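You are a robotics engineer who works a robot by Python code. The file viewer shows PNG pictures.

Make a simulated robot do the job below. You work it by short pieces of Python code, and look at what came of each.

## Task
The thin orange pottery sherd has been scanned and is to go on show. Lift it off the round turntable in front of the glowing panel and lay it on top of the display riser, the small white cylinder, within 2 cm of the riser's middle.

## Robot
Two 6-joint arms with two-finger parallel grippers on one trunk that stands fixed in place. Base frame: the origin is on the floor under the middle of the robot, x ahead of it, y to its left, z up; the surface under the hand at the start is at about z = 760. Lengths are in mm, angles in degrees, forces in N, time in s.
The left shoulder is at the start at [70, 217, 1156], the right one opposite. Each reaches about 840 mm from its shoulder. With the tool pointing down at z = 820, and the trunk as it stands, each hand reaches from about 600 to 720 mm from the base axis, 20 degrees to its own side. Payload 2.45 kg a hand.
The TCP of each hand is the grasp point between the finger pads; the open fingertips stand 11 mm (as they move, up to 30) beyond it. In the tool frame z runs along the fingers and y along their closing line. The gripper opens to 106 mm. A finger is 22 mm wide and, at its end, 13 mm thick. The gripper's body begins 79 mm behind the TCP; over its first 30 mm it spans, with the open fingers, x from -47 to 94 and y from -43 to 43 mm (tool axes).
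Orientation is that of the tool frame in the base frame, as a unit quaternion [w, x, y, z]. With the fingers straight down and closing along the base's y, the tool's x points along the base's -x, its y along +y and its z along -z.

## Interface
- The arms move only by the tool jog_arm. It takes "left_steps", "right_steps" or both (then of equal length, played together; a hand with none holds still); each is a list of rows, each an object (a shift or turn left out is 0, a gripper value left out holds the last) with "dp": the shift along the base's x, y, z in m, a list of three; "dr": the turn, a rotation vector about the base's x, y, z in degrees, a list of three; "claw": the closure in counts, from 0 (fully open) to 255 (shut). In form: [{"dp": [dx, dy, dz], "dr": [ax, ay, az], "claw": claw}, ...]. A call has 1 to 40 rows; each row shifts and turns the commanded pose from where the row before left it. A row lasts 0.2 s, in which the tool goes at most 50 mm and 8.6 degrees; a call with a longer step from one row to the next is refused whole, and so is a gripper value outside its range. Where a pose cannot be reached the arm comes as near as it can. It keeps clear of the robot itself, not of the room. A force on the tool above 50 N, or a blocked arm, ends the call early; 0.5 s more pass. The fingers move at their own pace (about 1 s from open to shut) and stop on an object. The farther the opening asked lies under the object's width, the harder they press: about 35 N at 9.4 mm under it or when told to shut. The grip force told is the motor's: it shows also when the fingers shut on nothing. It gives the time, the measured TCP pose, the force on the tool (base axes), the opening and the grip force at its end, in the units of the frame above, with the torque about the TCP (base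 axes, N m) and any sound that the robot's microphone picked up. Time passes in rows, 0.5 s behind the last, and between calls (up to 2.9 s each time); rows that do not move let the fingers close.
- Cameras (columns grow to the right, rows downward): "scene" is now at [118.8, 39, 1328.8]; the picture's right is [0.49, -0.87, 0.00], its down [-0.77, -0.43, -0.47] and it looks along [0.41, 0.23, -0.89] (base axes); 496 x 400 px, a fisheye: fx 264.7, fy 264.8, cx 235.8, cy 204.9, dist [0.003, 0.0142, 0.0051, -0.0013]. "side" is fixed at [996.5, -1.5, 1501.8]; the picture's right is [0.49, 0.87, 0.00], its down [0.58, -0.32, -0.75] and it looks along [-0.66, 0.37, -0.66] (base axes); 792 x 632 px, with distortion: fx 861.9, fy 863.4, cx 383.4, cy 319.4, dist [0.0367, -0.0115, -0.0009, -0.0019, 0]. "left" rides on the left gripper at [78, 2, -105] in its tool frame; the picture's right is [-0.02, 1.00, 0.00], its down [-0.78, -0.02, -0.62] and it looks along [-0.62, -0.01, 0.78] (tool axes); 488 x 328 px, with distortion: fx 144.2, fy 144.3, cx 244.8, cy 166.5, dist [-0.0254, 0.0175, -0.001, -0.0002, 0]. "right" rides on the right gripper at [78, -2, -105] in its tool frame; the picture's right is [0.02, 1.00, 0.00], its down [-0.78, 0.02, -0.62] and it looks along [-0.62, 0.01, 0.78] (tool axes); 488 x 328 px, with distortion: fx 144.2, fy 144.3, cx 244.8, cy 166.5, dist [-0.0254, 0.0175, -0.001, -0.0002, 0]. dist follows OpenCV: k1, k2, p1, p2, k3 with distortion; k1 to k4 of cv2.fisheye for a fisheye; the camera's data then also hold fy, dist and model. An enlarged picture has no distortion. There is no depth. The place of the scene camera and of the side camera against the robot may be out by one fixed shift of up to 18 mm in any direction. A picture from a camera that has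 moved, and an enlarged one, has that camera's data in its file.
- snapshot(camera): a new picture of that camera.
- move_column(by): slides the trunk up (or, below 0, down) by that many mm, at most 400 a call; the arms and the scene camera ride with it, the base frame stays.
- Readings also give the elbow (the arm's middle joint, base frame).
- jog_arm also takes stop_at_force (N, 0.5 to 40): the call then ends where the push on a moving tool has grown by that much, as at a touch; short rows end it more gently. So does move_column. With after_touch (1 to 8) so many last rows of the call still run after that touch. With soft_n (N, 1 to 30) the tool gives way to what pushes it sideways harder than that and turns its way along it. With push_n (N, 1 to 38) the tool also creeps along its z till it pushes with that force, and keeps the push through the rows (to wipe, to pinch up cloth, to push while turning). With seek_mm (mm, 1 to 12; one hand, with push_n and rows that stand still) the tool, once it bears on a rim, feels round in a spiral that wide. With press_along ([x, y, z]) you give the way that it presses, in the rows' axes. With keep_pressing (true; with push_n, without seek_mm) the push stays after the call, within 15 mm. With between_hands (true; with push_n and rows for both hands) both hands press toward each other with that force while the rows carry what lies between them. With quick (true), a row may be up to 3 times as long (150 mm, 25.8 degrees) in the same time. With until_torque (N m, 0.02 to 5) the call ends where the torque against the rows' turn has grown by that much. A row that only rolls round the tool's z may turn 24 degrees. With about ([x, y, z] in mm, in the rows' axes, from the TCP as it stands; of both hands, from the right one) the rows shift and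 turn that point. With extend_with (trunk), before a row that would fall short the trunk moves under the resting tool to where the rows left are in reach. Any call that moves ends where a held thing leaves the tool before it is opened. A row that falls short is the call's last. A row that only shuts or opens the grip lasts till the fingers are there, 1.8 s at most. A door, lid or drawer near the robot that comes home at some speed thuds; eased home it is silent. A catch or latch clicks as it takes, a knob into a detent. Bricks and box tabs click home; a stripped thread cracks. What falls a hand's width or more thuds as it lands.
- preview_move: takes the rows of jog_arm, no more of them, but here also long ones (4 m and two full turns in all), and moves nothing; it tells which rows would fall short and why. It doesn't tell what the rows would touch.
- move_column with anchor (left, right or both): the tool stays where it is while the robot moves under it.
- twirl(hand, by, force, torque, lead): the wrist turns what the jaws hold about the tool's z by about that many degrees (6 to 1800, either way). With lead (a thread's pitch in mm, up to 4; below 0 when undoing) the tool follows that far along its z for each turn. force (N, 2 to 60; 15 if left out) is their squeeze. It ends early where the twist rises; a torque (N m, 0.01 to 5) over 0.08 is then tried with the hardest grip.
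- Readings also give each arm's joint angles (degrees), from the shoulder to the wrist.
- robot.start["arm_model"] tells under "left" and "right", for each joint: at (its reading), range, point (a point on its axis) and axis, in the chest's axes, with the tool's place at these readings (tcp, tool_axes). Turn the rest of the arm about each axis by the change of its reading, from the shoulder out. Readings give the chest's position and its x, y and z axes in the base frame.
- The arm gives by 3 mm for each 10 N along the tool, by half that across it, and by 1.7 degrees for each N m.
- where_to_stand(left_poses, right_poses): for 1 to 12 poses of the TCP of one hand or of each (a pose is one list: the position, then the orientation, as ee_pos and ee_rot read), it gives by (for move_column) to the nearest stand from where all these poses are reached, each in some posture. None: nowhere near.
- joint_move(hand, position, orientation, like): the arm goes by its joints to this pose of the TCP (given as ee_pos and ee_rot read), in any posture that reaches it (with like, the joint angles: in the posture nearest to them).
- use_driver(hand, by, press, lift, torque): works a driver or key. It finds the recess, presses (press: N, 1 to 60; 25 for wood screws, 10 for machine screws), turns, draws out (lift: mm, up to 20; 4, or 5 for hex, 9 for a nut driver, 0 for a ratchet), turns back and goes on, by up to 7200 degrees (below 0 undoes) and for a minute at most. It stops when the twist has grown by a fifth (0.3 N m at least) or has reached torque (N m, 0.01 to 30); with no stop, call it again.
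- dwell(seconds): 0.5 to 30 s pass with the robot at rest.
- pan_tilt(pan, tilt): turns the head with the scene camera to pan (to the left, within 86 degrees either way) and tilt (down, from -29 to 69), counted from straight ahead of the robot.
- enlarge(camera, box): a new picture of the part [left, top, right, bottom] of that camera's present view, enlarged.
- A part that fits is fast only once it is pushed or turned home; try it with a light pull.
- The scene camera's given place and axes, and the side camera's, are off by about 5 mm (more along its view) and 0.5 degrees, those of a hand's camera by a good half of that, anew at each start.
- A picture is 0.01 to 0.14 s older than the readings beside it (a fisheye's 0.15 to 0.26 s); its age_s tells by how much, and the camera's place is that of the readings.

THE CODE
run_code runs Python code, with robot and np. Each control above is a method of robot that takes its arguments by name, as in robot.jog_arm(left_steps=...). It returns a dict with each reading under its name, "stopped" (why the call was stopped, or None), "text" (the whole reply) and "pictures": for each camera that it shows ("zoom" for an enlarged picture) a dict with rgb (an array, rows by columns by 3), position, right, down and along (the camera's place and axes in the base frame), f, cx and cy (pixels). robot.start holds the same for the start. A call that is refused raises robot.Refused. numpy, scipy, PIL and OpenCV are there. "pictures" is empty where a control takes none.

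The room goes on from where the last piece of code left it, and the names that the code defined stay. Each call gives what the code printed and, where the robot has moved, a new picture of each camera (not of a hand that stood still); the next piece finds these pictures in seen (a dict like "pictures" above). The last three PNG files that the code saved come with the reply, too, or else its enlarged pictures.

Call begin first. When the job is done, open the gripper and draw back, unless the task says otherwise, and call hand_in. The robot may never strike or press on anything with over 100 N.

Request:
begin()

```text
The code runs in /workdir/runs/start0.
time_s: 0.0
left_ee_pos: [386.2, 466.4, 1127.1]
left_ee_rot: [-0.002, 0.0, 1.0, -0.001]
left_contact_force: [-0.2, -0.1, 0.2]
left_torque: [0.03, 0.0, 0.02]
left_grip_width: 105.8
left_finger_force: 0.1
left_joint angles: [15.4, 112.3, 0.0, 100.7, 114.5, -101.0, 10.1]
left_elbow: [65.3, 494.6, 1272.6]
right_ee_pos: [625.5, 16.0, 1109.6]
right_ee_rot: [-0.001, 0.0, 1.0, -0.001]
right_contact_force: [0.5, 0.0, -0.4]
right_torque: [0.0, 0.0, -0.03]
right_grip_width: 105.9
right_finger_force: 0.1
right_joint angles: [105.0, -21.7, 0.0, 4.2, 5.8, -108.0, 22.8]
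right_elbow: [331.1, -107.7, 1255.5]
trunk travel left (down, up): [-628.0, 312.0]
chest position: [3.7, 3.0, 1156.5]
chest axes: [[1.0, 0.0004, -0.003], [-0.0004, 1.0, -0.002], [0.003, 0.002, 1.0]]
head pan, tilt: [29.2, 62.1]
at 0 s; pictures: scene, right, left, side
```

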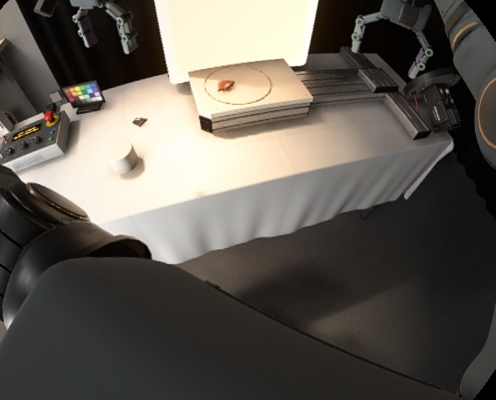

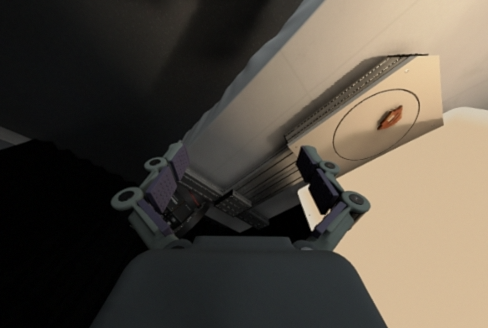

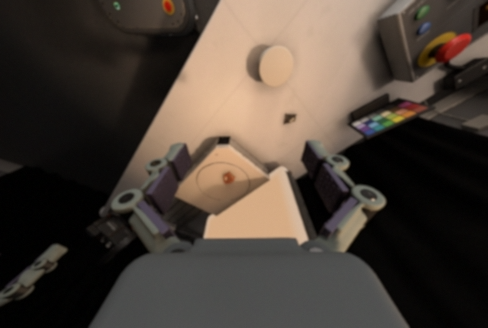

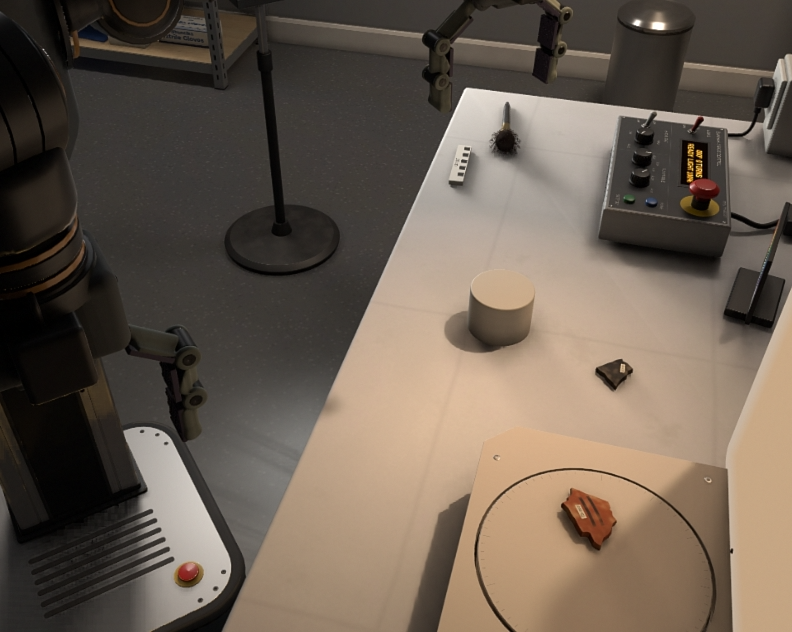

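```python
print(robot.start.keys())
for k,v in robot.start['pictures'].items():
    print(k,{a:(b if a!='rgb' else b.shape) for a,b in v.items()})
print(robot.start['arm_model'])
r=robot.enlarge(camera='side',box=[530,460,660,570]); z1=r['pictures']['zoom']
print({a:b for a,b in z1.items() if a!='rgb'}, z1['rgb'].shape)
r=robot.enlarge(camera='side',box=[430,250,570,360]); z2=r['pictures']['zoom']
r=robot.enlarge(camera='scene',box=[180,45,320,140]); z3=r['pictures']['zoom']
```

```text
dict_keys(['stopped', 'text', 'time_s', 'left_ee_pos', 'left_ee_rot', 'left_contact_force', 'left_torque', 'left_grip_width', 'left_finger_force', 'left_joint angles', 'left_elbow', 'right_ee_pos', 'right_ee_rot', 'right_contact_force', 'right_torque', 'right_grip_width', 'right_finger_force', 'right_joint angles', 'right_elbow', 'trunk travel left (down, up)', 'chest position', 'chest axes', 'head pan, tilt', 'pictures', 'arm_model'])
scene {'position': array([ 118.8,   39. , 1328.8]), 'right': array([ 4.888e-01, -8.724e-01,  3.000e-04]), 'down': array([-0.7723, -0.4329, -0.465 ]), 'along': array([ 0.4057,  0.2271, -0.8853]), 'f': 264.7, 'cx': 235.8, 'cy': 204.9, 'fy': 264.8, 'dist': array([ 0.003 ,  0.0142,  0.0051, -0.0013]), 'model': 'fisheye', 'age_s': 0.169, 'rgb': (400, 496, 3)}
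right {'position': array([ 546.8,   14. , 1213.8]), 'right': array([-0.0229,  0.9998, -0.0015]), 'down': array([0.7846, 0.0189, 0.6198]), 'along': array([ 0.6196,  0.013 , -0.7848]), 'f': 144.2, 'cx': 244.8, 'cy': 166.5, 'fy': 144.3, 'dist': array([-0.0254,  0.0175, -0.001 , -0.0002,  0.    ]), 'model': 'radial', 'age_s': 0.049, 'rgb': (328, 488, 3)}
left {'position': array([ 309.2,  467.7, 1231.9]), 'right': array([ 0.0216,  0.9998, -0.0024]), 'down': array([ 0.7831, -0.0154,  0.6216]), 'along': array([ 0.6215, -0.0153, -0.7833]), 'f': 144.2, 'cx': 244.8, 'cy': 166.5, 'fy': 144.3, 'dist': array([-0.0254,  0.0175, -0.001 , -0.0002,  0.    ]), 'model': 'radial', 'age_s': 0.044, 'rgb': (328, 488, 3)}
side {'position': array([ 9.9650e+02, -1.5000e+00,  1.5018e+03]), 'right': array([0.4866, 0.8736, 0.    ]), 'down': array([ 0.5773, -0.3216, -0.7505]), 'along': array([-0.6557,  0.3652, -0.6608]), 'f': 861.9, 'cx': 383.4, 'cy': 319.4, 'fy': 863.4, 'dist': array([ 0.0367, -0.0115, -0.0009, -0.0019,  0.    ]), 'model': 'radial', 'age_s': 0.13, 'rgb': (632, 792, 3)}
{'left': {'at': [15.36, 112.29, 0.0, 100.7, 114.54, -101.0, 10.07], 'range': [[-66.0, 170.0], [-23.0, 147.0], [0.0, 0.0], [2.0, 144.0], [-164.0, 164.0], [-115.0, 55.0], [-172.0, 172.0]], 'point': [[66.5, 145.4, 0.9], [66.5, 214.4, 1.1], [57.5, 297.0, 33.9], [64.8, 489.5, 118.3], [166.8, 498.7, 150.5], [378.5, 460.9, 193.3], [378.7, 461.1, 138.3]], 'axis': [[0.0, -1.0, -0.002], [0.9635, -0.0005, 0.2677], [0.0, 0.0, 0.0], [0.2477, 0.3811, -0.8907], [-0.9656, 0.1721, -0.1949], [-0.1748, -0.9846, -0.0036], [-0.0047, -0.0028, 1.0]], 'slides': [False, False, False, False, False, False, False], 'tcp': [379.5, 461.5, -23.7], 'tool_axes': [[-1.0, -0.0001, -0.0047], [-0.0001, 1.0, 0.0028], [0.0047, 0.0028, -1.0]]}, 'right': {'at':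 [105.04, -21.68, 0.0, 4.18, 5.8, -108.02, 22.79], 'range': [[-66.0, 170.0], [-23.0, 147.0], [0.0, 0.0], [2.0, 144.0], [-164.0, 164.0], [-115.0, 55.0], [-172.0, 172.0]], 'point': [[66.5, -149.9, 0.4], [66.5, -218.9, 0.2], [146.6, -186.0, 22.0], [325.6, -109.2, 101.5], [425.6, -70.4, 106.0], [617.5, 10.3, 174.9], [617.7, 10.4, 119.9]], 'axis': [[0.0, -1.0, -0.002], [0.2624, 0.0019, -0.965], [0.0, 0.0, 0.0], [0.3565, -0.9294, 0.0951], [0.8752, 0.3679, 0.3142], [0.3877, -0.9218, -0.0007], [0.0045, 0.0027, -1.0]], 'slides': [False, False, False, False, False, False, False], 'tcp': [618.5, 10.9, -42.1], 'tool_axes': [[-1.0, -0.0004, -0.0045], [-0.0004, 1.0, 0.0027], [0.0045, 0.0027, -1.0]]}}
{'position': array([ 9.9650e+02, -1.5000e+00,  1.5018e+03]), 'right': array([0.4866, 0.8736, 0.    ]), 'down': array([ 0.5773, -0.3216, -0.7505]), 'along': array([-0.6557,  0.3652, -0.6608]), 'f': 4977.5, 'cx': -823.8, 'cy': -808.9, 'age_s': 0.13} (632, 792, 3)
at 0 s; pictures: 002_zoom.png, 003_zoom.png, 004_zoom.png
```

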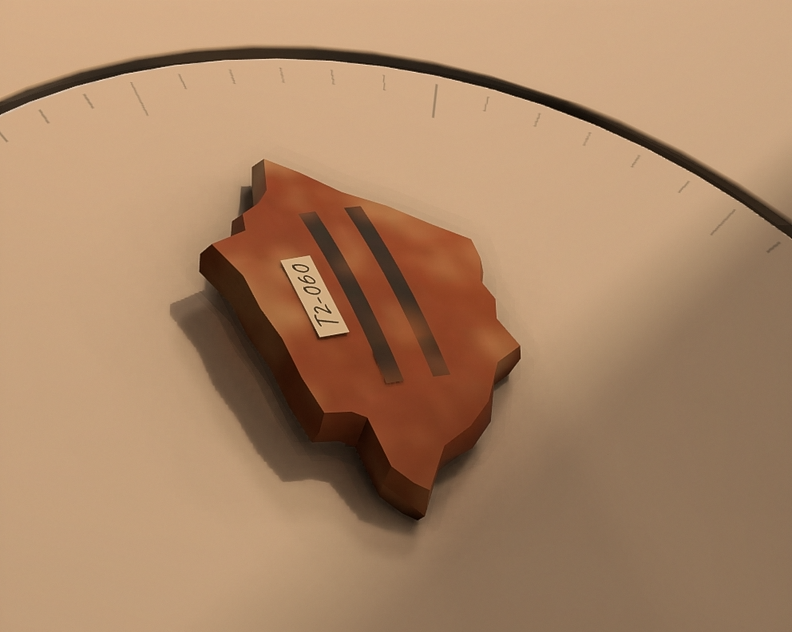

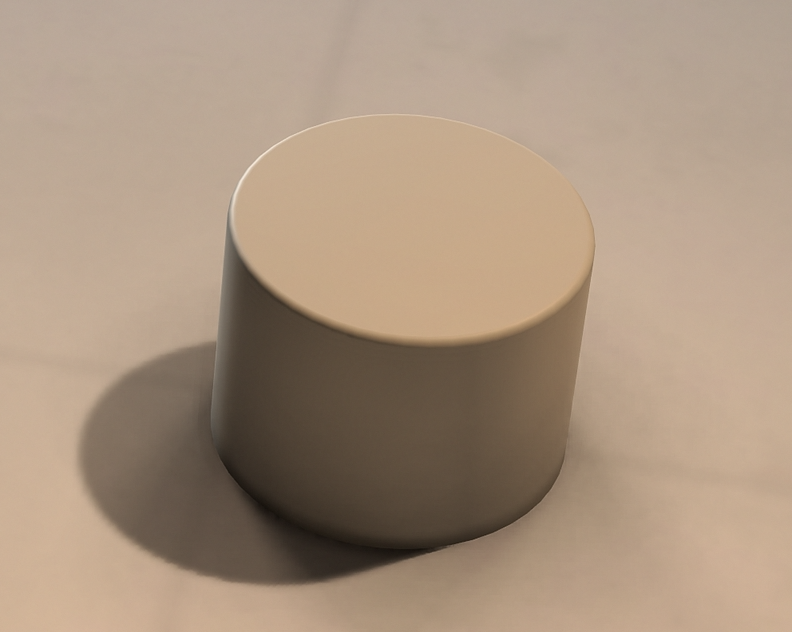

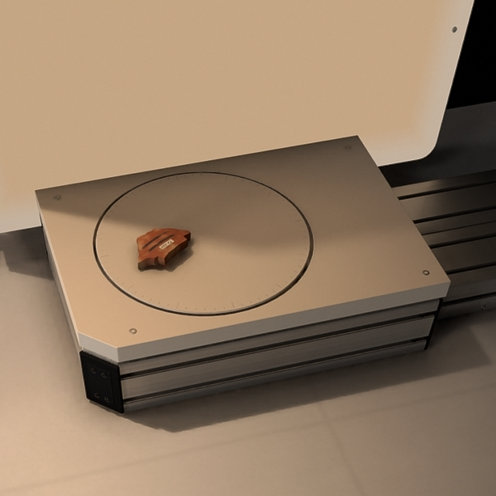

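```python
import cv2
from PIL import Image
from scipy.spatial.transform import Rotation as R
def ray(c,u,v):
    f=c['f']; fy=c.get('fy',f)
    if 'dist' in c and c.get('dist') is not None:
        K=np.array([[f,0,c['cx']],[0,fy,c['cy']],[0,0,1.]])
        p=np.array([[[u,v]]],float)
        if c.get('model')=='fisheye': x,y=cv2.fisheye.undistortPoints(p,K,np.array(c['dist'],float))[0,0]
        else: x,y=cv2.undistortPoints(p,K,np.array(c['dist'],float))[0,0]
    else: x,y=(u-c['cx'])/f,(v-c['cy'])/fy
    d=x*np.array(c['right'])+y*np.array(c['down'])+np.array(c['along'])
    return np.array(c['position'],float),d/np.linalg.norm(d)
def tri(rays):
    A=np.zeros((3,3));b=np.zeros(3)
    for o,d in rays:
        M=np.eye(3)-np.outer(d,d);A+=M;b+=M@o
    p=np.linalg.solve(A,b)
    return p,[float(np.linalg.norm((np.eye(3)-np.outer(d,d))@(p-o))) for o,d in rays]
def onz(c,u,v,z):
    o,d=ray(c,u,v); return o+d*(z-o[2])/d[2]
def proj(c,P):
    P=np.array(P,float)-c['position']
    q=np.array([P@c['right'],P@c['down'],P@c['along']])
    f=c['f']; fy=c.get('fy',f)
    K=np.array([[f,0,c['cx']],[0,fy,c['cy']],[0,0,1.]])
    if c.get('model')=='fisheye': return cv2.fisheye.projectPoints(q.reshape(1,1,3),np.zeros(3),np.zeros(3),K,np.array(c['dist'],float))[0][0,0]
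    return cv2.projectPoints(q.reshape(1,1,3),np.zeros(3),np.zeros(3),K,np.array(c.get('dist',np.zeros(5)),float))[0][0,0]
np.set_printoptions(precision=1,suppress=True)
S=robot.start['pictures']
print('sherd',tri([ray(S['scene'],226,85.5),ray(S['side'],589,516),ray(S['right'],390,117),ray(S['left'],228,178)]))
print('riser',tri([ray(S['scene'],120,150),ray(S['side'],502,290),ray(S['left'],276,65)]))
print('dark',tri([ray(S['scene'],140,121),ray(S['side'],614,373),ray(S['left'],290,118)]))
z4=robot.enlarge(camera='right',box=[320,50,460,170])['pictures']['zoom']
z5=robot.enlarge(camera='left',box=[170,120,310,240])['pictures']['zoom']
z6=robot.enlarge(camera='scene',box=[90,100,170,180])['pictures']['zoom']
```

```text
sherd (array([672.8, 392.6, 842.3]), [8.603634583729514, 2.281184215613144, 4.594926112191999, 4.395723643205635])
riser (array([340.6, 534.5, 813.7]), [10.808016259520624, 2.2374230136871787, 9.240789998569614])
dark (array([486.3, 605.1, 761.8]), [8.704155409385638, 2.53402438995418, 8.236484476987574])
at 0 s; pictures: 005_zoom.png, 006_zoom.png, 007_zoom.png
```

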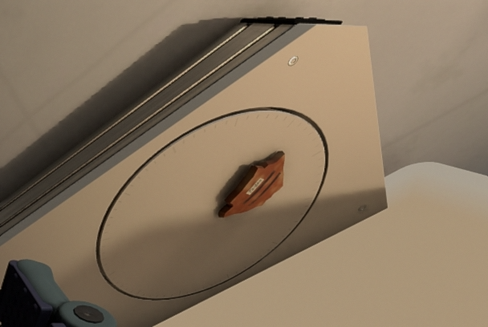

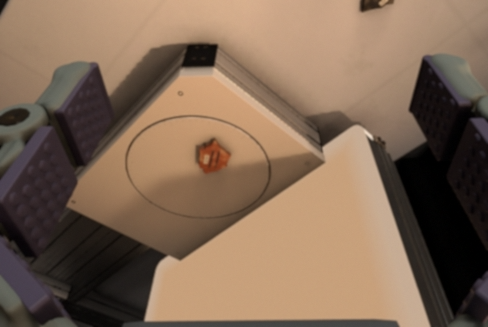

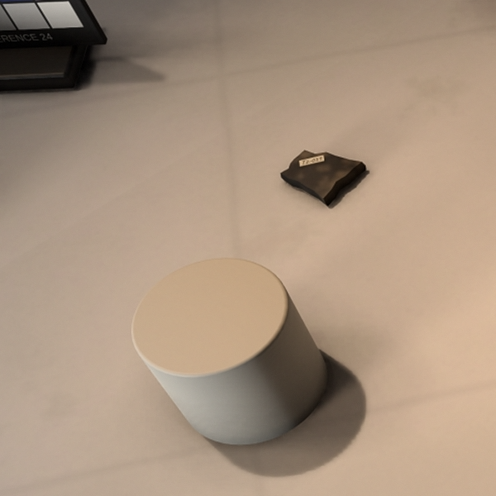

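```python
print('BL',tri([ray(z3,35,190),ray(z5,324,157),ray(z4,386,207),ray(S['side'],727,467)]))
print('BR',tri([ray(z3,358,136),ray(z5,180,260)]))
print('FR',tri([ray(z3,450,282),ray(z5,67,207)]))
print('ch1',tri([ray(z3,80,333),ray(z5,214,67),ray(z4,368,26),ray(S['side'],524,428)]))
print('ch2',tri([ray(z3,117,348),ray(z5,184,68),ray(z4,328,24),ray(S['side'],484,442)]))
print('screwFL',tri([ray(z3,133,330),ray(z5,180.5,93),ray(z4,292.5,61),ray(S['side'],497,458)]))
print('screwBL',tri([ray(z3,57,198),ray(z5,307,164),ray(z4,363,209),ray(S['side'],708.5,480)]))
print('screwFR',tri([ray(z3,426,272),ray(z5,73,202)]))
robot.pan_tilt(pan=35,tilt=30)
```

```text
BL (array([690.8, 549.4, 834.5]), [9.122377957037521, 8.211840427768834, 1.064611256514951, 4.202149947930635])
BR (array([953.3, 309.3, 820.7]), [3.05097122047462, 3.050971220474683])
FR (array([803. , 144.5, 812.9]), [0.8882201789362149, 0.8882201789362402])
ch1 (array([548.9, 408.6, 831. ]), [11.93180551490115, 10.079167125771695, 4.3186673975248056, 4.458376016685687])
ch2 (array([547. , 369. , 833.5]), [11.905187818738517, 10.996674646804884, 8.036262558097356, 3.3114409716245854])
screwFL (array([573.1, 363.4, 836.6]), [7.395249139338943, 5.380433187107717, 2.7585915166745036, 1.2394974555020535])
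screwBL (array([694.1, 524.1, 836.6]), [7.599616050414872, 4.806901728683576, 2.0062972009219826, 1.8378868442899452])
screwFR (array([780.8, 165.8, 826.5]), [2.826700723966279, 2.8267007239662307])
at 1 s; pictures: scene, side
```

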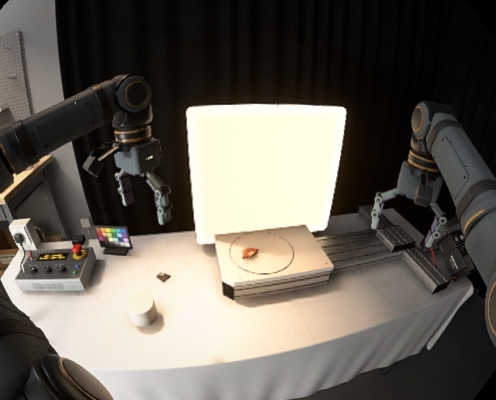

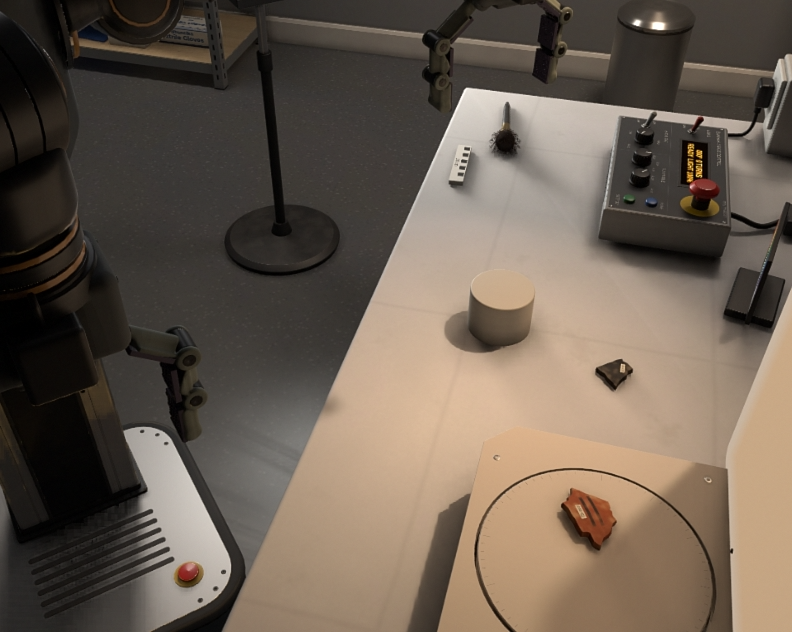

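```python
pts={'A':(265,159),'B':(472,239),'C':(520,346),'D':(497,364),'E':(442,450),'F':(430,489),'G':(367,418),'H':(323,412),'I':(213,243),'J':(244,213)}
for k,(u,v) in pts.items(): print(k,onz(z1,u,v,845))
print('label',tri([ray(z1,315,296),ray(z3,166,244),ray(z4,255,186),ray(z5,206,157)]))
print('F',tri([ray(z1,430,489),ray(z3,190,232),ray(z4,219,210)]))
print('A',tri([ray(z1,265,159),ray(z3,138,262),ray(z4,283,152)]))
sc=seen['scene']
for n,(u,v) in {'TL':(188,107),'TR':(346,107),'BL':(197,243),'BR':(328,229)}.items():
    o,d=ray(sc,u,v); nrm=np.array([.675,.737,0]); t=((np.array([691,549,0])+nrm*10-o)@nrm)/(d@nrm); print(n,o+t*d)
for yaw in (0,20,45,70,90):
    q=(R.from_euler('z',yaw,degrees=True)*R.from_quat([0,1,0,0])).as_quat(); q=[q[3],*q[:3]]
    print(yaw,robot.where_to_stand(left_poses=[[673,393,850]+list(q),[673,393,950]+list(q),[341,535,830]+list(q)])['text'])
```

```text
A [640.7 400.5 845. ]
B [669.6 419.6 845. ]
C [689.4 412.6 845. ]
D [690.3 407.2 845. ]
E [698.5 389.2 845. ]
F [703.1 383.  845. ]
G [688.2 382.8 845. ]
H [684.  377.5 845. ]
I [650.  382.6 845. ]
J [647.7 390.7 845. ]
label (array([669.4, 386.5, 849.2]), [1.4132092068134603, 7.971864693029676, 2.742907930617667, 5.651276481890756])
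F (array([701.3, 377.1, 844.9]), [5.759746240137943, 5.8435398803880565, 6.302492799364523])
A (array([641.6, 394.9, 848.6]), [3.351217297368337, 4.0268845956948205, 3.289066394817913])
TL [ 662.7  588.5 1267.8]
TR [1034.6  247.9 1265.6]
BL [658.5 592.3 803.5]
BR [1043.7  239.5  779.2]
0 by: None
20 by: None
45 by: None
70 by: None
90 by: None
at 1 s; pictures: scene, side
```

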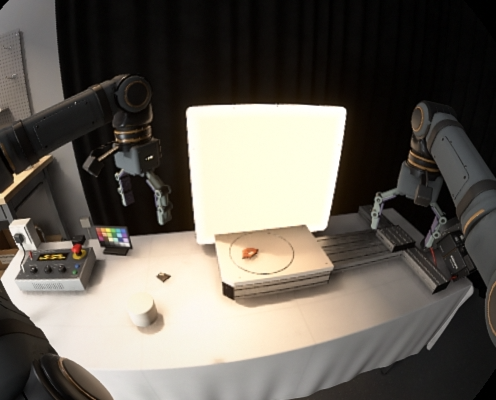

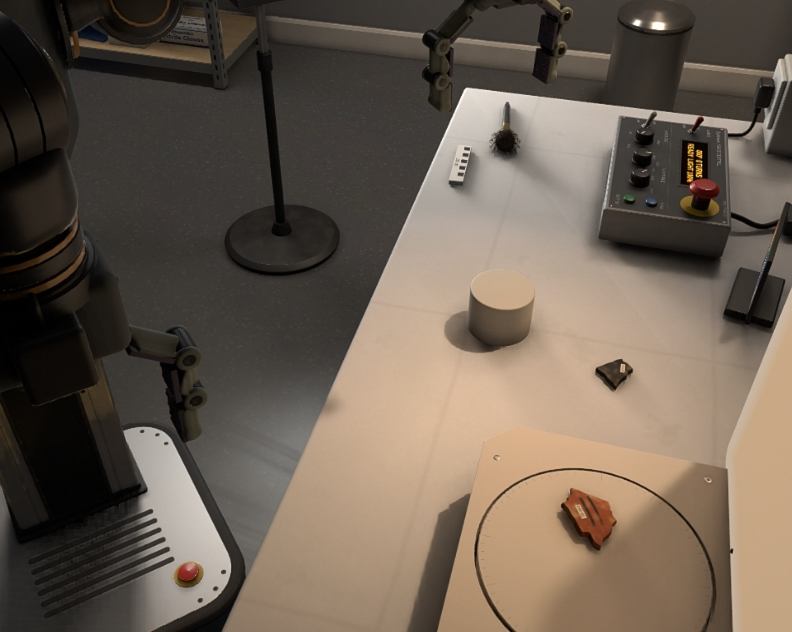

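```python
def Q(Rm):
    q=Rm.as_quat(); return [float(q[3]),float(q[0]),float(q[1]),float(q[2])]
def fromQ(q): return R.from_quat([q[1],q[2],q[3],q[0]])
D0=R.from_quat([0,1,0,0])
def ori(yaw,lean=0):
    # lean>0: fingers point away (along yawed +x)
    return R.from_euler('z',yaw,degrees=True)*R.from_euler('y',-lean,degrees=True)*D0
print(ori(0,20).as_matrix().round(2).tolist())
for yaw in (-10,0,15,30):
  for lean in (0,5,10,15,20,30):
    print(yaw,lean,[robot.where_to_stand(left_poses=[p+Q(ori(yaw,lean))]).get('by') for p in ([673,393,850],[673,393,920],[341,535,830],[341,535,900])])
```

```text
[[-0.94, 0.0, 0.34], [0.0, 1.0, 0.0], [-0.34, 0.0, -0.94]]
-10 0 [None, None, 200.0, 200.0]
-10 5 [None, None, -400.0, 300.0]
-10 10 [None, None, 200.0, 300.0]
-10 15 [-100.0, 0.0, 200.0, 300.0]
-10 20 [-100.0, 0.0, 200.0, 300.0]
-10 30 [-100.0, 0.0, 200.0, -400.0]
0 0 [None, None, 200.0, 200.0]
0 5 [None, None, -400.0, 300.0]
0 10 [None, None, 200.0, 300.0]
0 15 [-100.0, 0.0, 200.0, 300.0]
0 20 [-100.0, 0.0, 200.0, 300.0]
0 30 [-100.0, 0.0, 200.0, -400.0]
15 0 [None, None, 200.0, 200.0]
15 5 [None, None, 200.0, 300.0]
15 10 [-100.0, 0.0, 200.0, 300.0]
15 15 [-100.0, 0.0, 200.0, 300.0]
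15 20 [-100.0, 0.0, 200.0, 300.0]
15 30 [-100.0, 0.0, 200.0, 300.0]
30 0 [None, None, 200.0, 200.0]
30 5 [None, None, 200.0, 300.0]
30 10 [None, None, 200.0, 300.0]
30 15 [-100.0, 0.0, 200.0, 300.0]
30 20 [-100.0, 0.0, 200.0, 300.0]
30 30 [-100.0, 0.0, 200.0, 300.0]
at 1 s; pictures: scene, side
```

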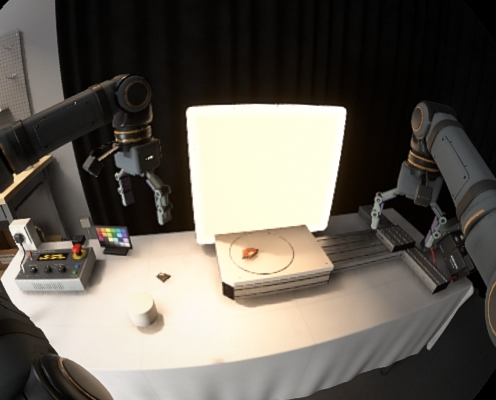

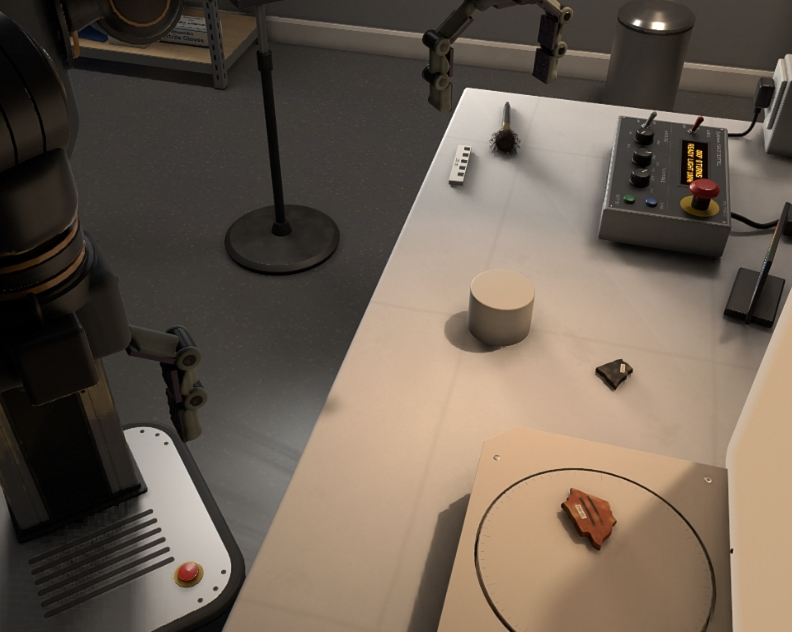

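```python
from scipy.optimize import least_squares
AM=robot.start['arm_model']
CH0=np.array(robot.start['chest position']); CA=np.array(robot.start['chest axes'])
def fk(q,hand='left',dz=0,allp=False):
    m=AM[hand]; T=np.eye(4); P=[]
    for i in range(7):
        p=np.array(m['point'][i]); a=np.array(m['axis'][i])
        P.append(T[:3,:3]@p+T[:3,3])
        if np.linalg.norm(a)<.5: continue
        Rm=R.from_rotvec(a/np.linalg.norm(a)*np.radians(q[i]-m['at'][i])).as_matrix()
        Ti=np.eye(4);Ti[:3,:3]=Rm;Ti[:3,3]=p-Rm@p
        T=T@Ti
    tcp=T[:3,:3]@np.array(m['tcp'])+T[:3,3]
    Rt=T[:3,:3]@np.array(m['tool_axes']).T
    C=CA.T; o=CH0+[0,0,dz]
    if allp: return [C@p+o for p in P]+[C@tcp+o]
    return C@tcp+o, C@Rt
print(fk(AM['left']['at']))
print(fk(AM['left']['at'],allp=True))
idx=[0,1,3,4,5,6]
def ik(p,Rr,q0,dz=0,hand='left'):
    rg=np.array(AM[hand]['range'])[idx]
    def f(x):
        q=np.zeros(7);q[idx]=x
        pp,RR=fk(q,hand,dz)
        return np.r_[pp-p,np.degrees((R.from_matrix(RR)*Rr.inv()).as_rotvec())*4]
    x0=np.clip(np.array(q0,float)[idx],rg[:,0]+.01,rg[:,1]-.01)
    s=least_squares(f,x0,bounds=(rg[:,0],rg[:,1]),max_nfev=80)
    q=np.zeros(7);q[idx]=s.x
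    return q,np.linalg.norm(s.fun)
rng=np.random.default_rng(0)
def allik(p,Rr,dz=0,n=14,hand='left'):
    rg=np.array(AM[hand]['range']); out=[]
    for i in range(n):
        q0=AM[hand]['at'] if i==0 else rng.uniform(rg[:,0],rg[:,1])
        q,e=ik(np.array(p,float),Rr,q0,dz,hand)
        if e<1 and not any(np.abs(q-o).max()<2 for o in out): out.append(q)
    return out
for dz in (-100,0,100,200):
    for name,p in (('sherd',[673,393,850]),('riser',[341,535,830])):
        for q in allik(p,ori(0,15),dz,n=8): print(dz,name,q,fk(q,dz=dz,allp=True)[3])
```

```text
(array([ 382.9,  464.6, 1130.7]), array([[-1., -0.,  0.],
       [-0.,  1.,  0.],
       [-0.,  0., -1.]]))
[array([  70.1,  148.4, 1156.9]), array([  70.1,  217.4, 1157. ]), array([  61.2,  300.1, 1189.6]), array([  68.7,  492.8, 1273.6]), array([ 170.8,  502.1, 1305.5]), array([ 382.6,  464.4, 1347.7]), array([ 382.6,  464.5, 1292.7]), array([ 382.9,  464.6, 1130.7])]
-100 sherd [  59.2   20.5    0.    56.5   14.9 -102.2  -11.5] [324.6 321.9 939.8]
0 sherd [ 51.2  19.8   0.   52.4  15.9 -90.3 -12. ] [ 306.6  318.4 1004.4]
100 sherd [ 50.2  17.8   0.   36.6  15.1 -73.7 -14.8] [ 306.7  308.5 1098.4]
200 riser [-31.2  63.2   0.   84.9  68.3 -41.7  -6.9] [  26.   483.1 1227. ]
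at 1 s; pictures: none, as the robot has not moved
```

```python
import time
t=time.time()
for dz in (0,100,200):
  for yaw in (-12,20,55):
    s=allik([341,535,830],ori(yaw,15),dz,n=6)
    print(dz,yaw,[(q.round(0).tolist(),fk(q,dz=dz,allp=True)[3].round(0).tolist()) for q in s])
print(time.time()-t)
for dz in (-100,-50,0,50,100,150):
  for lean in (12,15,18):
    print(dz,lean,[ (lambda r:(r[0].round(0).tolist(),round(r[1],1)))(ik(np.array([673,393,z]),ori(-12,lean),[51,20,0,52,16,-90,-12],dz)) for z in (845,920)])
```

```text
0 -12 []
0 20 []
0 55 []
100 -12 []
100 20 []
100 55 []
200 -12 [([-30.0, 63.0, 0.0, 82.0, 75.0, -43.0, -25.0], [29.0, 483.0, 1225.0]), ([-30.0, 63.0, 0.0, 82.0, -105.0, 43.0, 155.0], [29.0, 483.0, 1225.0])]
200 20 [([-31.0, 62.0, 0.0, 88.0, 56.0, -44.0, 22.0], [23.0, 480.0, 1222.0])]
200 55 [([-25.0, 56.0, 0.0, 90.0, 41.0, -57.0, 62.0], [25.0, 464.0, 1194.0])]
3.7634599208831787
-100 12 [([63.0, 20.0, 0.0, 49.0, 15.0, -102.0, -25.0], np.float64(0.0)), ([72.0, 20.0, 0.0, 46.0, 13.0, -109.0, -25.0], np.float64(0.0))]
-100 15 [([60.0, 22.0, 0.0, 54.0, 18.0, -102.0, -24.0], np.float64(0.0)), ([69.0, 21.0, 0.0, 52.0, 16.0, -108.0, -24.0], np.float64(0.0))]
-100 18 [([57.0, 23.0, 0.0, 59.0, 21.0, -100.0, -23.0], np.float64(0.0)), ([66.0, 22.0, 0.0, 57.0, 19.0, -107.0, -23.0], np.float64(0.0))]
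-50 12 [([59.0, 20.0, 0.0, 48.0, 16.0, -97.0, -25.0], np.float64(0.0)), ([66.0, 20.0, 0.0, 49.0, 15.0, -105.0, -25.0], np.float64(0.0))]
-50 15 [([55.0, 21.0, 0.0, 53.0, 19.0, -96.0, -24.0], np.float64(0.0)), ([63.0, 21.0, 0.0, 54.0, 18.0, -104.0, -24.0], np.float64(0.0))]
-50 18 [([52.0, 22.0, 0.0, 57.0, 22.0, -95.0, -23.0], np.float64(0.0)), ([60.0, 23.0, 0.0, 58.0, 21.0, -103.0, -23.0], np.float64(0.0))]
0 12 [([56.0, 20.0, 0.0, 44.0, 16.0, -90.0, -26.0], np.float64(0.0)), ([61.0, 20.0, 0.0, 49.0, 16.0, -100.0, -25.0], np.float64(0.0))]
0 15 [([52.0, 21.0, 0.0, 49.0, 19.0, -90.0, -25.0], np.float64(0.0)), ([57.0, 21.0, 0.0, 54.0, 19.0, -99.0, -24.0], np.float64(0.0))]
0 18 [([49.0, 22.0, 0.0, 54.0, 22.0, -88.0, -24.0], np.float64(0.0)), ([54.0, 23.0, 0.0, 58.0, 22.0, -98.0, -23.0], np.float64(0.0))]
50 12 [([55.0, 19.0, 0.0, 37.0, 16.0, -82.0, -27.0], np.float64(0.0)), ([57.0, 20.0, 0.0, 46.0, 16.0, -94.0, -25.0], np.float64(0.0))]
50 15 [([51.0, 20.0, 0.0, 43.0, 19.0, -82.0, -27.0], np.float64(0.0)), ([54.0, 21.0, 0.0, 51.0, 19.0, -93.0, -24.0], np.float64(0.0))]
50 18 [([47.0, 21.0, 0.0, 48.0, 22.0, -81.0, -26.0], np.float64(0.0)), ([50.0, 22.0, 0.0, 56.0, 22.0, -92.0, -24.0], np.float64(0.0))]
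100 12 [([60.0, 18.0, 0.0, 18.0, 15.0, -69.0, -31.0], np.float64(0.0)), ([55.0, 19.0, 0.0, 41.0, 16.0, -87.0, -26.0], np.float64(0.0))]
100 15 [([53.0, 19.0, 0.0, 31.0, 18.0, -72.0, -29.0], np.float64(0.0)), ([51.0, 20.0, 0.0, 47.0, 19.0, -86.0, -26.0], np.float64(0.0))]
100 18 [([48.0, 19.0, 0.0, 38.0, 21.0, -72.0, -29.0], np.float64(0.0)), ([48.0, 21.0, 0.0, 51.0, 22.0, -85.0, -25.0], np.float64(0.0))]
150 12 [([60.0, 17.0, 0.0, 11.0, 15.0, -59.0, -32.0], np.float64(13.1)), ([56.0, 18.0, 0.0, 30.0, 16.0, -77.0, -28.0], np.float64(0.0))]
150 15 [([59.0, 17.0, 0.0, 11.0, 18.0, -58.0, -34.0], np.float64(7.1)), ([51.0, 19.0, 0.0, 38.0, 19.0, -77.0, -28.0], np.float64(0.0))]
150 18 [([59.0, 18.0, 0.0, 11.0, 21.0, -56.0, -35.0], np.float64(1.4)), ([47.0, 20.0, 0.0, 44.0, 22.0, -77.0, -27.0], np.float64(0.0))]
at 1 s; pictures: none, as the robot has not moved
```

```python
z7=robot.enlarge(camera='left',box=[230,30,320,100])['pictures']['zoom']
q0=np.array(AM['left']['at'])
q1,e=ik(np.array([560,340,1050.]),ori(-12,15),[51,20,0,52,16,-90,-12]); print(q1,e)
q1b,e=ik(np.array([540,340,1000.]),ori(-12,15),[51,20,0,52,16,-90,-12]); print(q1b,e)
nrm=np.array([.675,.737,0])
for t in np.linspace(0,1,11):
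    q=q0+(q1b-q0)*t; P=fk(q,allp=True); print(round(t,1),P[-1],P[5],P[3],'panel dist',round((np.array([691,549,0])-P[-1])@nrm), fk(q)[1][:,2].round(2).tolist())
print(robot.preview_move(left_steps=[{'dp':[.154,-.126,-.127],'dr':list(np.degrees((ori(-12,15)*D0.inv()).as_rotvec()))}])['text'])
```

```text
[  40.7   38.5    0.   101.9   49.7 -115.     1. ] 44.05791801756313
[  34.    38.7    0.   105.3   48.5 -115.     1.9] 24.372104972984364
0.0 [ 382.9  464.6 1130.7] [ 382.6  464.4 1347.7] [  68.7  492.8 1273.6] panel dist 270 [0.0, 0.0, -1.0]
0.1 [ 391.9  471.7 1109.2] [ 385.8  472.9 1326.1] [  75.6  505.  1238.9] panel dist 259 [0.03, -0.01, -1.0]
0.2 [ 403.3  474.3 1087.8] [ 390.8  476.9 1304.4] [  85.2  512.4 1203.7] panel dist 249 [0.06, -0.01, -1.0]
0.3 [ 416.9  472.4 1067.2] [ 397.6  476.6 1283.3] [  97.3  515.  1168.5] panel dist 242 [0.09, -0.02, -1.0]
0.4 [ 432.2  466.1 1048.2] [ 405.8  472.1 1263.5] [ 111.7  512.7 1134.2] panel dist 236 [0.12, -0.03, -0.99]
0.5 [ 449.   455.5 1031.2] [ 415.1  463.4 1245.4] [ 128.   505.5 1101.5] panel dist 232 [0.16, -0.04, -0.99]
0.6 [ 466.8  440.8 1016.8] [ 425.1  450.8 1229.5] [ 146.   493.6 1070.9] panel dist 231 [0.19, -0.05, -0.98]
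0.7 [ 484.9  422.2 1005.4] [ 435.5  434.6 1216.3] [ 165.2  477.1 1043.1] panel dist 233 [0.23, -0.06, -0.97]
0.8 [502.9 400.1 997.3] [ 445.8  415.2 1206.1] [ 185.   456.3 1018.6] panel dist 237 [0.26, -0.07, -0.96]
0.9 [520.2 374.9 992.8] [ 455.5  392.9 1199.2] [204.9 431.6 997.7] panel dist 244 [0.3, -0.08, -0.95]
1.0 [536.2 346.9 992. ] [ 464.2  368.2 1195.6] [224.5 403.4 980.9] panel dist 253 [0.33, -0.1, -0.94]
left hand would fall short: row 1 (row 1: joint 2 at its end (1 is at the shoulder); short by 8.0 mm and 0.0 degrees; the last pose is in reach with the trunk moved by 100.0 mm; with extend_with the robot looks for a place from which the rows are in reach)
at 1 s; pictures: scene, side, 113_zoom.png
```

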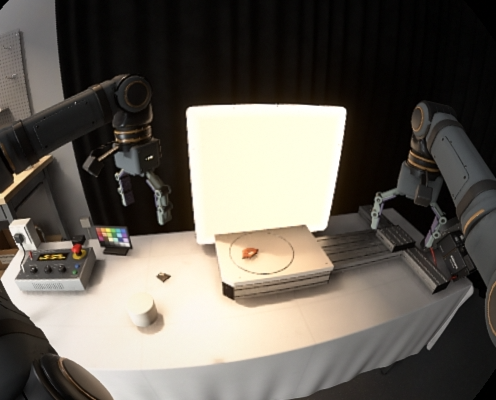

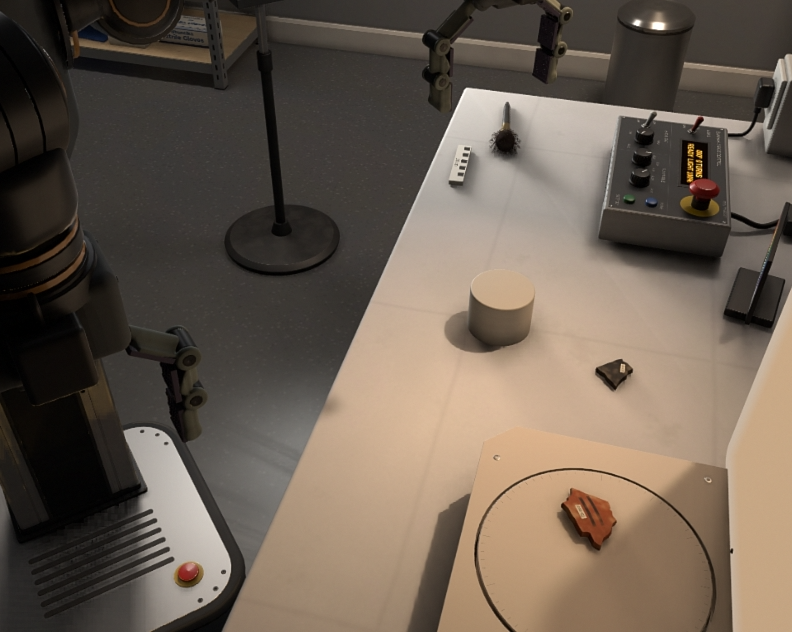

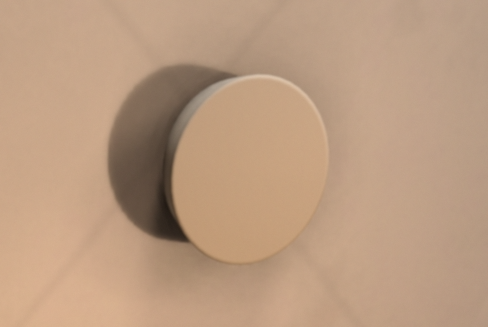

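```python
tp=np.array([625,390,945.])
q1,e=ik(tp,ori(-12,15),[51,20,0,52,16,-90,-12]); print(q1,e)
for t in np.linspace(0,1,11):
    q=q0+(q1-q0)*t; P=fk(q,allp=True); print(round(t,1),P[-1],P[5],P[3],'panel dist',round((np.array([691,549,0])-P[-1])@nrm))
# riser top rim fit
def circfit(c,uv,z):
    P=np.array([onz(c,u,v,z)[:2] for u,v in uv])
    A=np.c_[2*P,np.ones(len(P))]; s=np.linalg.lstsq(A,(P**2).sum(1),rcond=None)[0]
    r=np.sqrt(s[2]+s[0]**2+s[1]**2); return s[:2],round(r,1),np.linalg.norm(P-s[:2],axis=1)-r
for z in (805,815,825):
    print(z,'left',circfit(z7,[(260,74),(328,152),(238,264),(171,185),(200,104),(305,93),(300,232),(190,240)],z))
    print(z,'side',circfit(z2,[(395,114),(595,245),(430,347),(229,215),(290,136),(530,155),(545,320),(300,312)],z))
    print(z,'scene',circfit(z6,[(228,258),(289,303),(190,377),(132,328),(165,275),(258,353)],z))
```

```text
[  48.4   26.1    0.    73.3   25.9 -108.9  -18.2] 4.200806949565665e-13
0.0 [ 382.9  464.6 1130.7] [ 382.6  464.4 1347.7] [  68.7  492.8 1273.6] panel dist 270
0.1 [ 401.4  490.9 1116.9] [ 383.1  491.8 1333.1] [  75.5  506.6 1233.1] panel dist 238
0.2 [ 421.2  512.  1099.1] [ 387.9  514.1 1313.5] [  87.6  513.8 1192.3] panel dist 209
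0.3 [ 442.6  526.7 1077.9] [ 397.5  530.1 1290.1] [ 104.6  514.4 1152.9] panel dist 184
0.4 [ 466.   533.8 1054.3] [ 412.2  538.7 1264.5] [ 126.   508.3 1116. ] panel dist 163
0.5 [ 491.2  532.4 1029.7] [ 431.7  539.1 1238.2] [ 151.   495.6 1082.9] panel dist 147
0.6 [ 518.1  522.  1005.5] [ 455.6  530.4 1213.1] [ 178.4  476.7 1054.6] panel dist 137
0.7 [546.  502.1 983.4] [ 482.9  512.4 1190.8] [ 207.3  451.9 1031.9] panel dist 132
0.8 [573.9 473.  965.1] [ 512.2  484.7 1172.8] [ 236.4  421.7 1015.4] panel dist 135
0.9 [600.7 435.3 951.9] [ 541.9  447.7 1160.5] [ 264.2  387.  1005.4] panel dist 145
1.0 [625. 390. 945.] [ 570.1  401.7 1154.6] [ 289.6  348.5 1001.9] panel dist 162
805 left (array([339.7, 542.6]), np.float64(40.9), array([ 0.1, -0. ,  0.2, -0.1, -0.1,  0.1, -0.2,  0. ]))
805 side (array([328.5, 544.4]), np.float64(40.9), array([ 0.5,  0.2,  0.2, -0. ,  0.3, -1.1,  0.5, -0.7]))
805 scene (array([351.5, 541. ]), np.float64(41.0), array([-0.7,  0.6,  0.5, -0.5,  0.7, -0.7]))
815 left (array([339. , 540.9]), np.float64(39.9), array([ 0.1, -0. ,  0.2, -0.1, -0. ,  0.1, -0.2,  0. ]))
815 side (array([338.1, 536.6]), np.float64(40.3), array([ 0.5,  0.2,  0.2, -0. ,  0.3, -1. ,  0.5, -0.7]))
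815 scene (array([347. , 531.4]), np.float64(40.2), array([-0.7,  0.6,  0.5, -0.5,  0.7, -0.7]))
825 left (array([338.3, 539.1]), np.float64(39.0), array([ 0.1, -0. ,  0.2, -0.1, -0. ,  0.1, -0.2,  0. ]))
825 side (array([347.7, 528.7]), np.float64(39.7), array([ 0.5,  0.2,  0.2, -0. ,  0.3, -1. ,  0.5, -0.7]))
825 scene (array([342.6, 521.8]), np.float64(39.4), array([-0.6,  0.6,  0.5, -0.5,  0.7, -0.7]))
at 1 s; pictures: none, as the robot has not moved
```

```python
qm=np.array([30,40,0,100,45,-108,0.]); pm,Rm_=fk(qm); print(pm,Rm_[:,2].round(2).tolist())
for t in np.linspace(0,1,6):
    P=fk(q0+(qm-q0)*t,allp=True); print(P[-1],round((np.array([691,549,0])-P[-1])@nrm))
def show(r,h='left'):
    print('stopped',r['stopped'],'t',r['time_s'],'pos',r[h+'_ee_pos'],'rot',r[h+'_ee_rot'],'F',r[h+'_contact_force'],'T',r[h+'_torque'],'w',r[h+'_grip_width'],'gf',r[h+'_finger_force'],'q',r[h+'_joint angles'],'chest',r.get('chest position'))
    global last; last=r
r=robot.joint_move(hand='left',position=[float(x) for x in pm],orientation=Q(R.from_matrix(Rm_)),like=[float(x) for x in qm]); print(r['text']); last=r
```

```text
[549.9 379.6 948.8] [0.33, -0.05, -0.94]
[ 382.9  464.6 1130.7] 270
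[ 408.5  481.4 1085.6] 240
[ 440.5  480.9 1040.7] 219
[ 476.7  463.  1000.5] 208
[514.3 428.6 968.9] 208
[549.9 379.6 948.8] 220
time_s: 4.9
left_ee_pos: [550.2, 380.4, 949.7]
left_ee_rot: [0.168, 0.07, 0.983, -0.018]
left_contact_force: [-2.0, -0.1, -1.2]
left_torque: [0.02, 0.0, -0.01]
left_grip_width: 105.8
left_finger_force: 0.0
left_joint angles: [29.8, 40.9, 0.0, 101.0, 46.2, -108.1, 1.0]
left_elbow: [207.9, 410.6, 974.4]
right_ee_pos: [626.9, 16.4, 1109.6]
right_ee_rot: [-0.002, 0.0, 1.0, -0.001]
right_contact_force: [-0.4, 0.8, 1.2]
right_torque: [0.0, 0.0, 0.02]
right_grip_width: 105.9
right_finger_force: 0.0
right_joint angles: [103.8, -21.8, 0.0, 6.5, 5.3, -109.2, 22.9]
right_elbow: [329.2, -106.7, 1250.9]
trunk travel left (down, up): [-628.0, 312.0]
chest position: [5.2, 1.6, 1155.9]
chest axes: [[1.0, 0.0, -0.0036], [0.0, 1.0, -0.0016], [0.0036, 0.0016, 1.0]]
head pan, tilt: [35.0, 30.1]
at 5 s; pictures: scene, left, side
```

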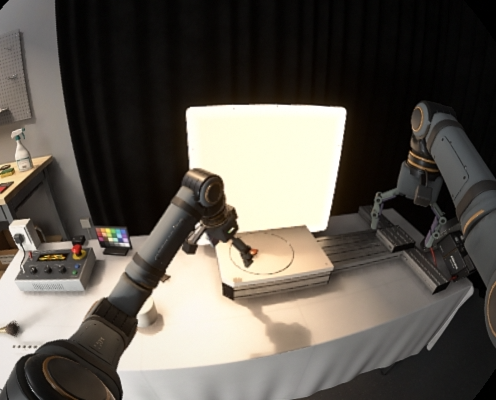

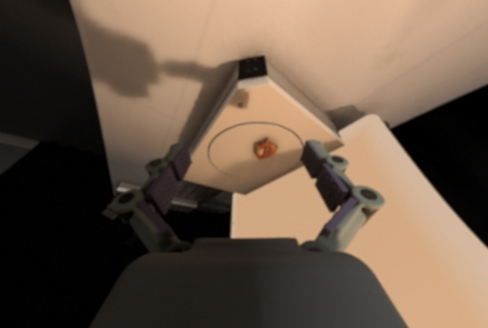

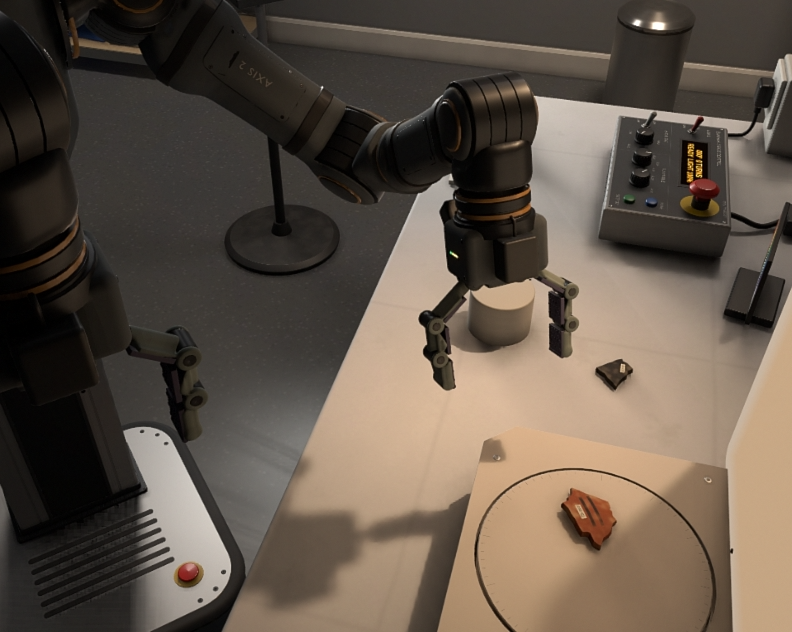

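```python
za=robot.enlarge(camera='left',box=[235,128,295,168])['pictures']['zoom']
def rows_to(p,Rr=None,step=20,rstep=4,claw=None,frm=None):
    p0=np.array(last['left_ee_pos'],float); R0=fromQ(last['left_ee_rot'])
    dp=np.array(p,float)-p0
    dr=np.zeros(3) if Rr is None else np.degrees((Rr*R0.inv()).as_rotvec())
    n=int(max(1,np.ceil(np.linalg.norm(dp)/step),np.ceil(np.linalg.norm(dr)/rstep)))
    rows=[{'dp':[float(x) for x in dp/n/1000],'dr':[float(x) for x in dr/n]} for i in range(n)]
    if claw is not None:
        for w in rows: w['claw']=claw
    return rows
def go(p,Rr=None,step=20,rstep=4,claw=None,**kw):
    rows=rows_to(p,Rr,step,rstep,claw)
    pv=robot.preview_move(left_steps=rows)['text']
    if 'short' in pv and 'no row' not in pv.lower(): print('PREVIEW',pv); return None
    r=robot.jog_arm(left_steps=rows,**kw); show(r); return r
print(robot.preview_move(left_steps=rows_to([655,398,915],ori(-12,15)))['text'])
```

```text
every row is in reach
at 5 s; pictures: scene, side, 118_zoom.png
```

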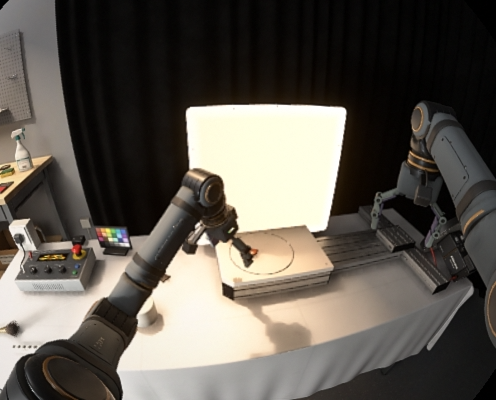

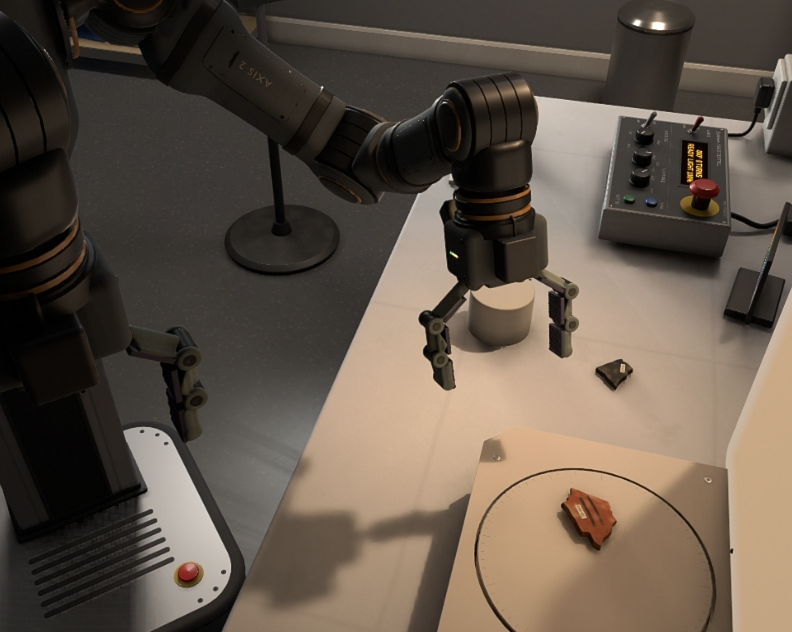

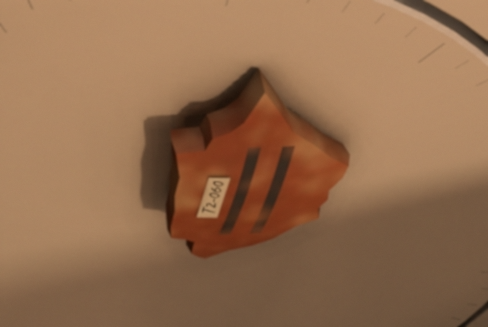

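```python
r=go([655,398,915],ori(-12,15),claw=95)
c=r['pictures']['left'] if 'left' in r['pictures'] else robot.snapshot(camera='left')['pictures']['left']
u,v=proj(c,[672,393,845]); print(u,v)
zb=robot.enlarge(camera='left',box=[int(u-48),int(v-32),int(u+48),int(v+32)])['pictures']['zoom']
zs=robot.enlarge(camera='side',box=[470,330,700,580])['pictures']['zoom']
```

```text
stopped None t 6.7 pos [654.9, 398.3, 913.8] rot [0.128, 0.104, 0.986, -0.012] F [-0.2, -0.1, 0.0] T [-0.01, 0.02, 0.03] w 66.0 gf 0.1 q [51.7, 24.0, 0.0, 63.1, 22.1, -102.3, -22.0] chest [5.7, 1.6, 1156.2]
243.20236362581826 127.96806363060762
at 7 s; pictures: scene, left, side, 124_zoom.png, 125_zoom.png
```

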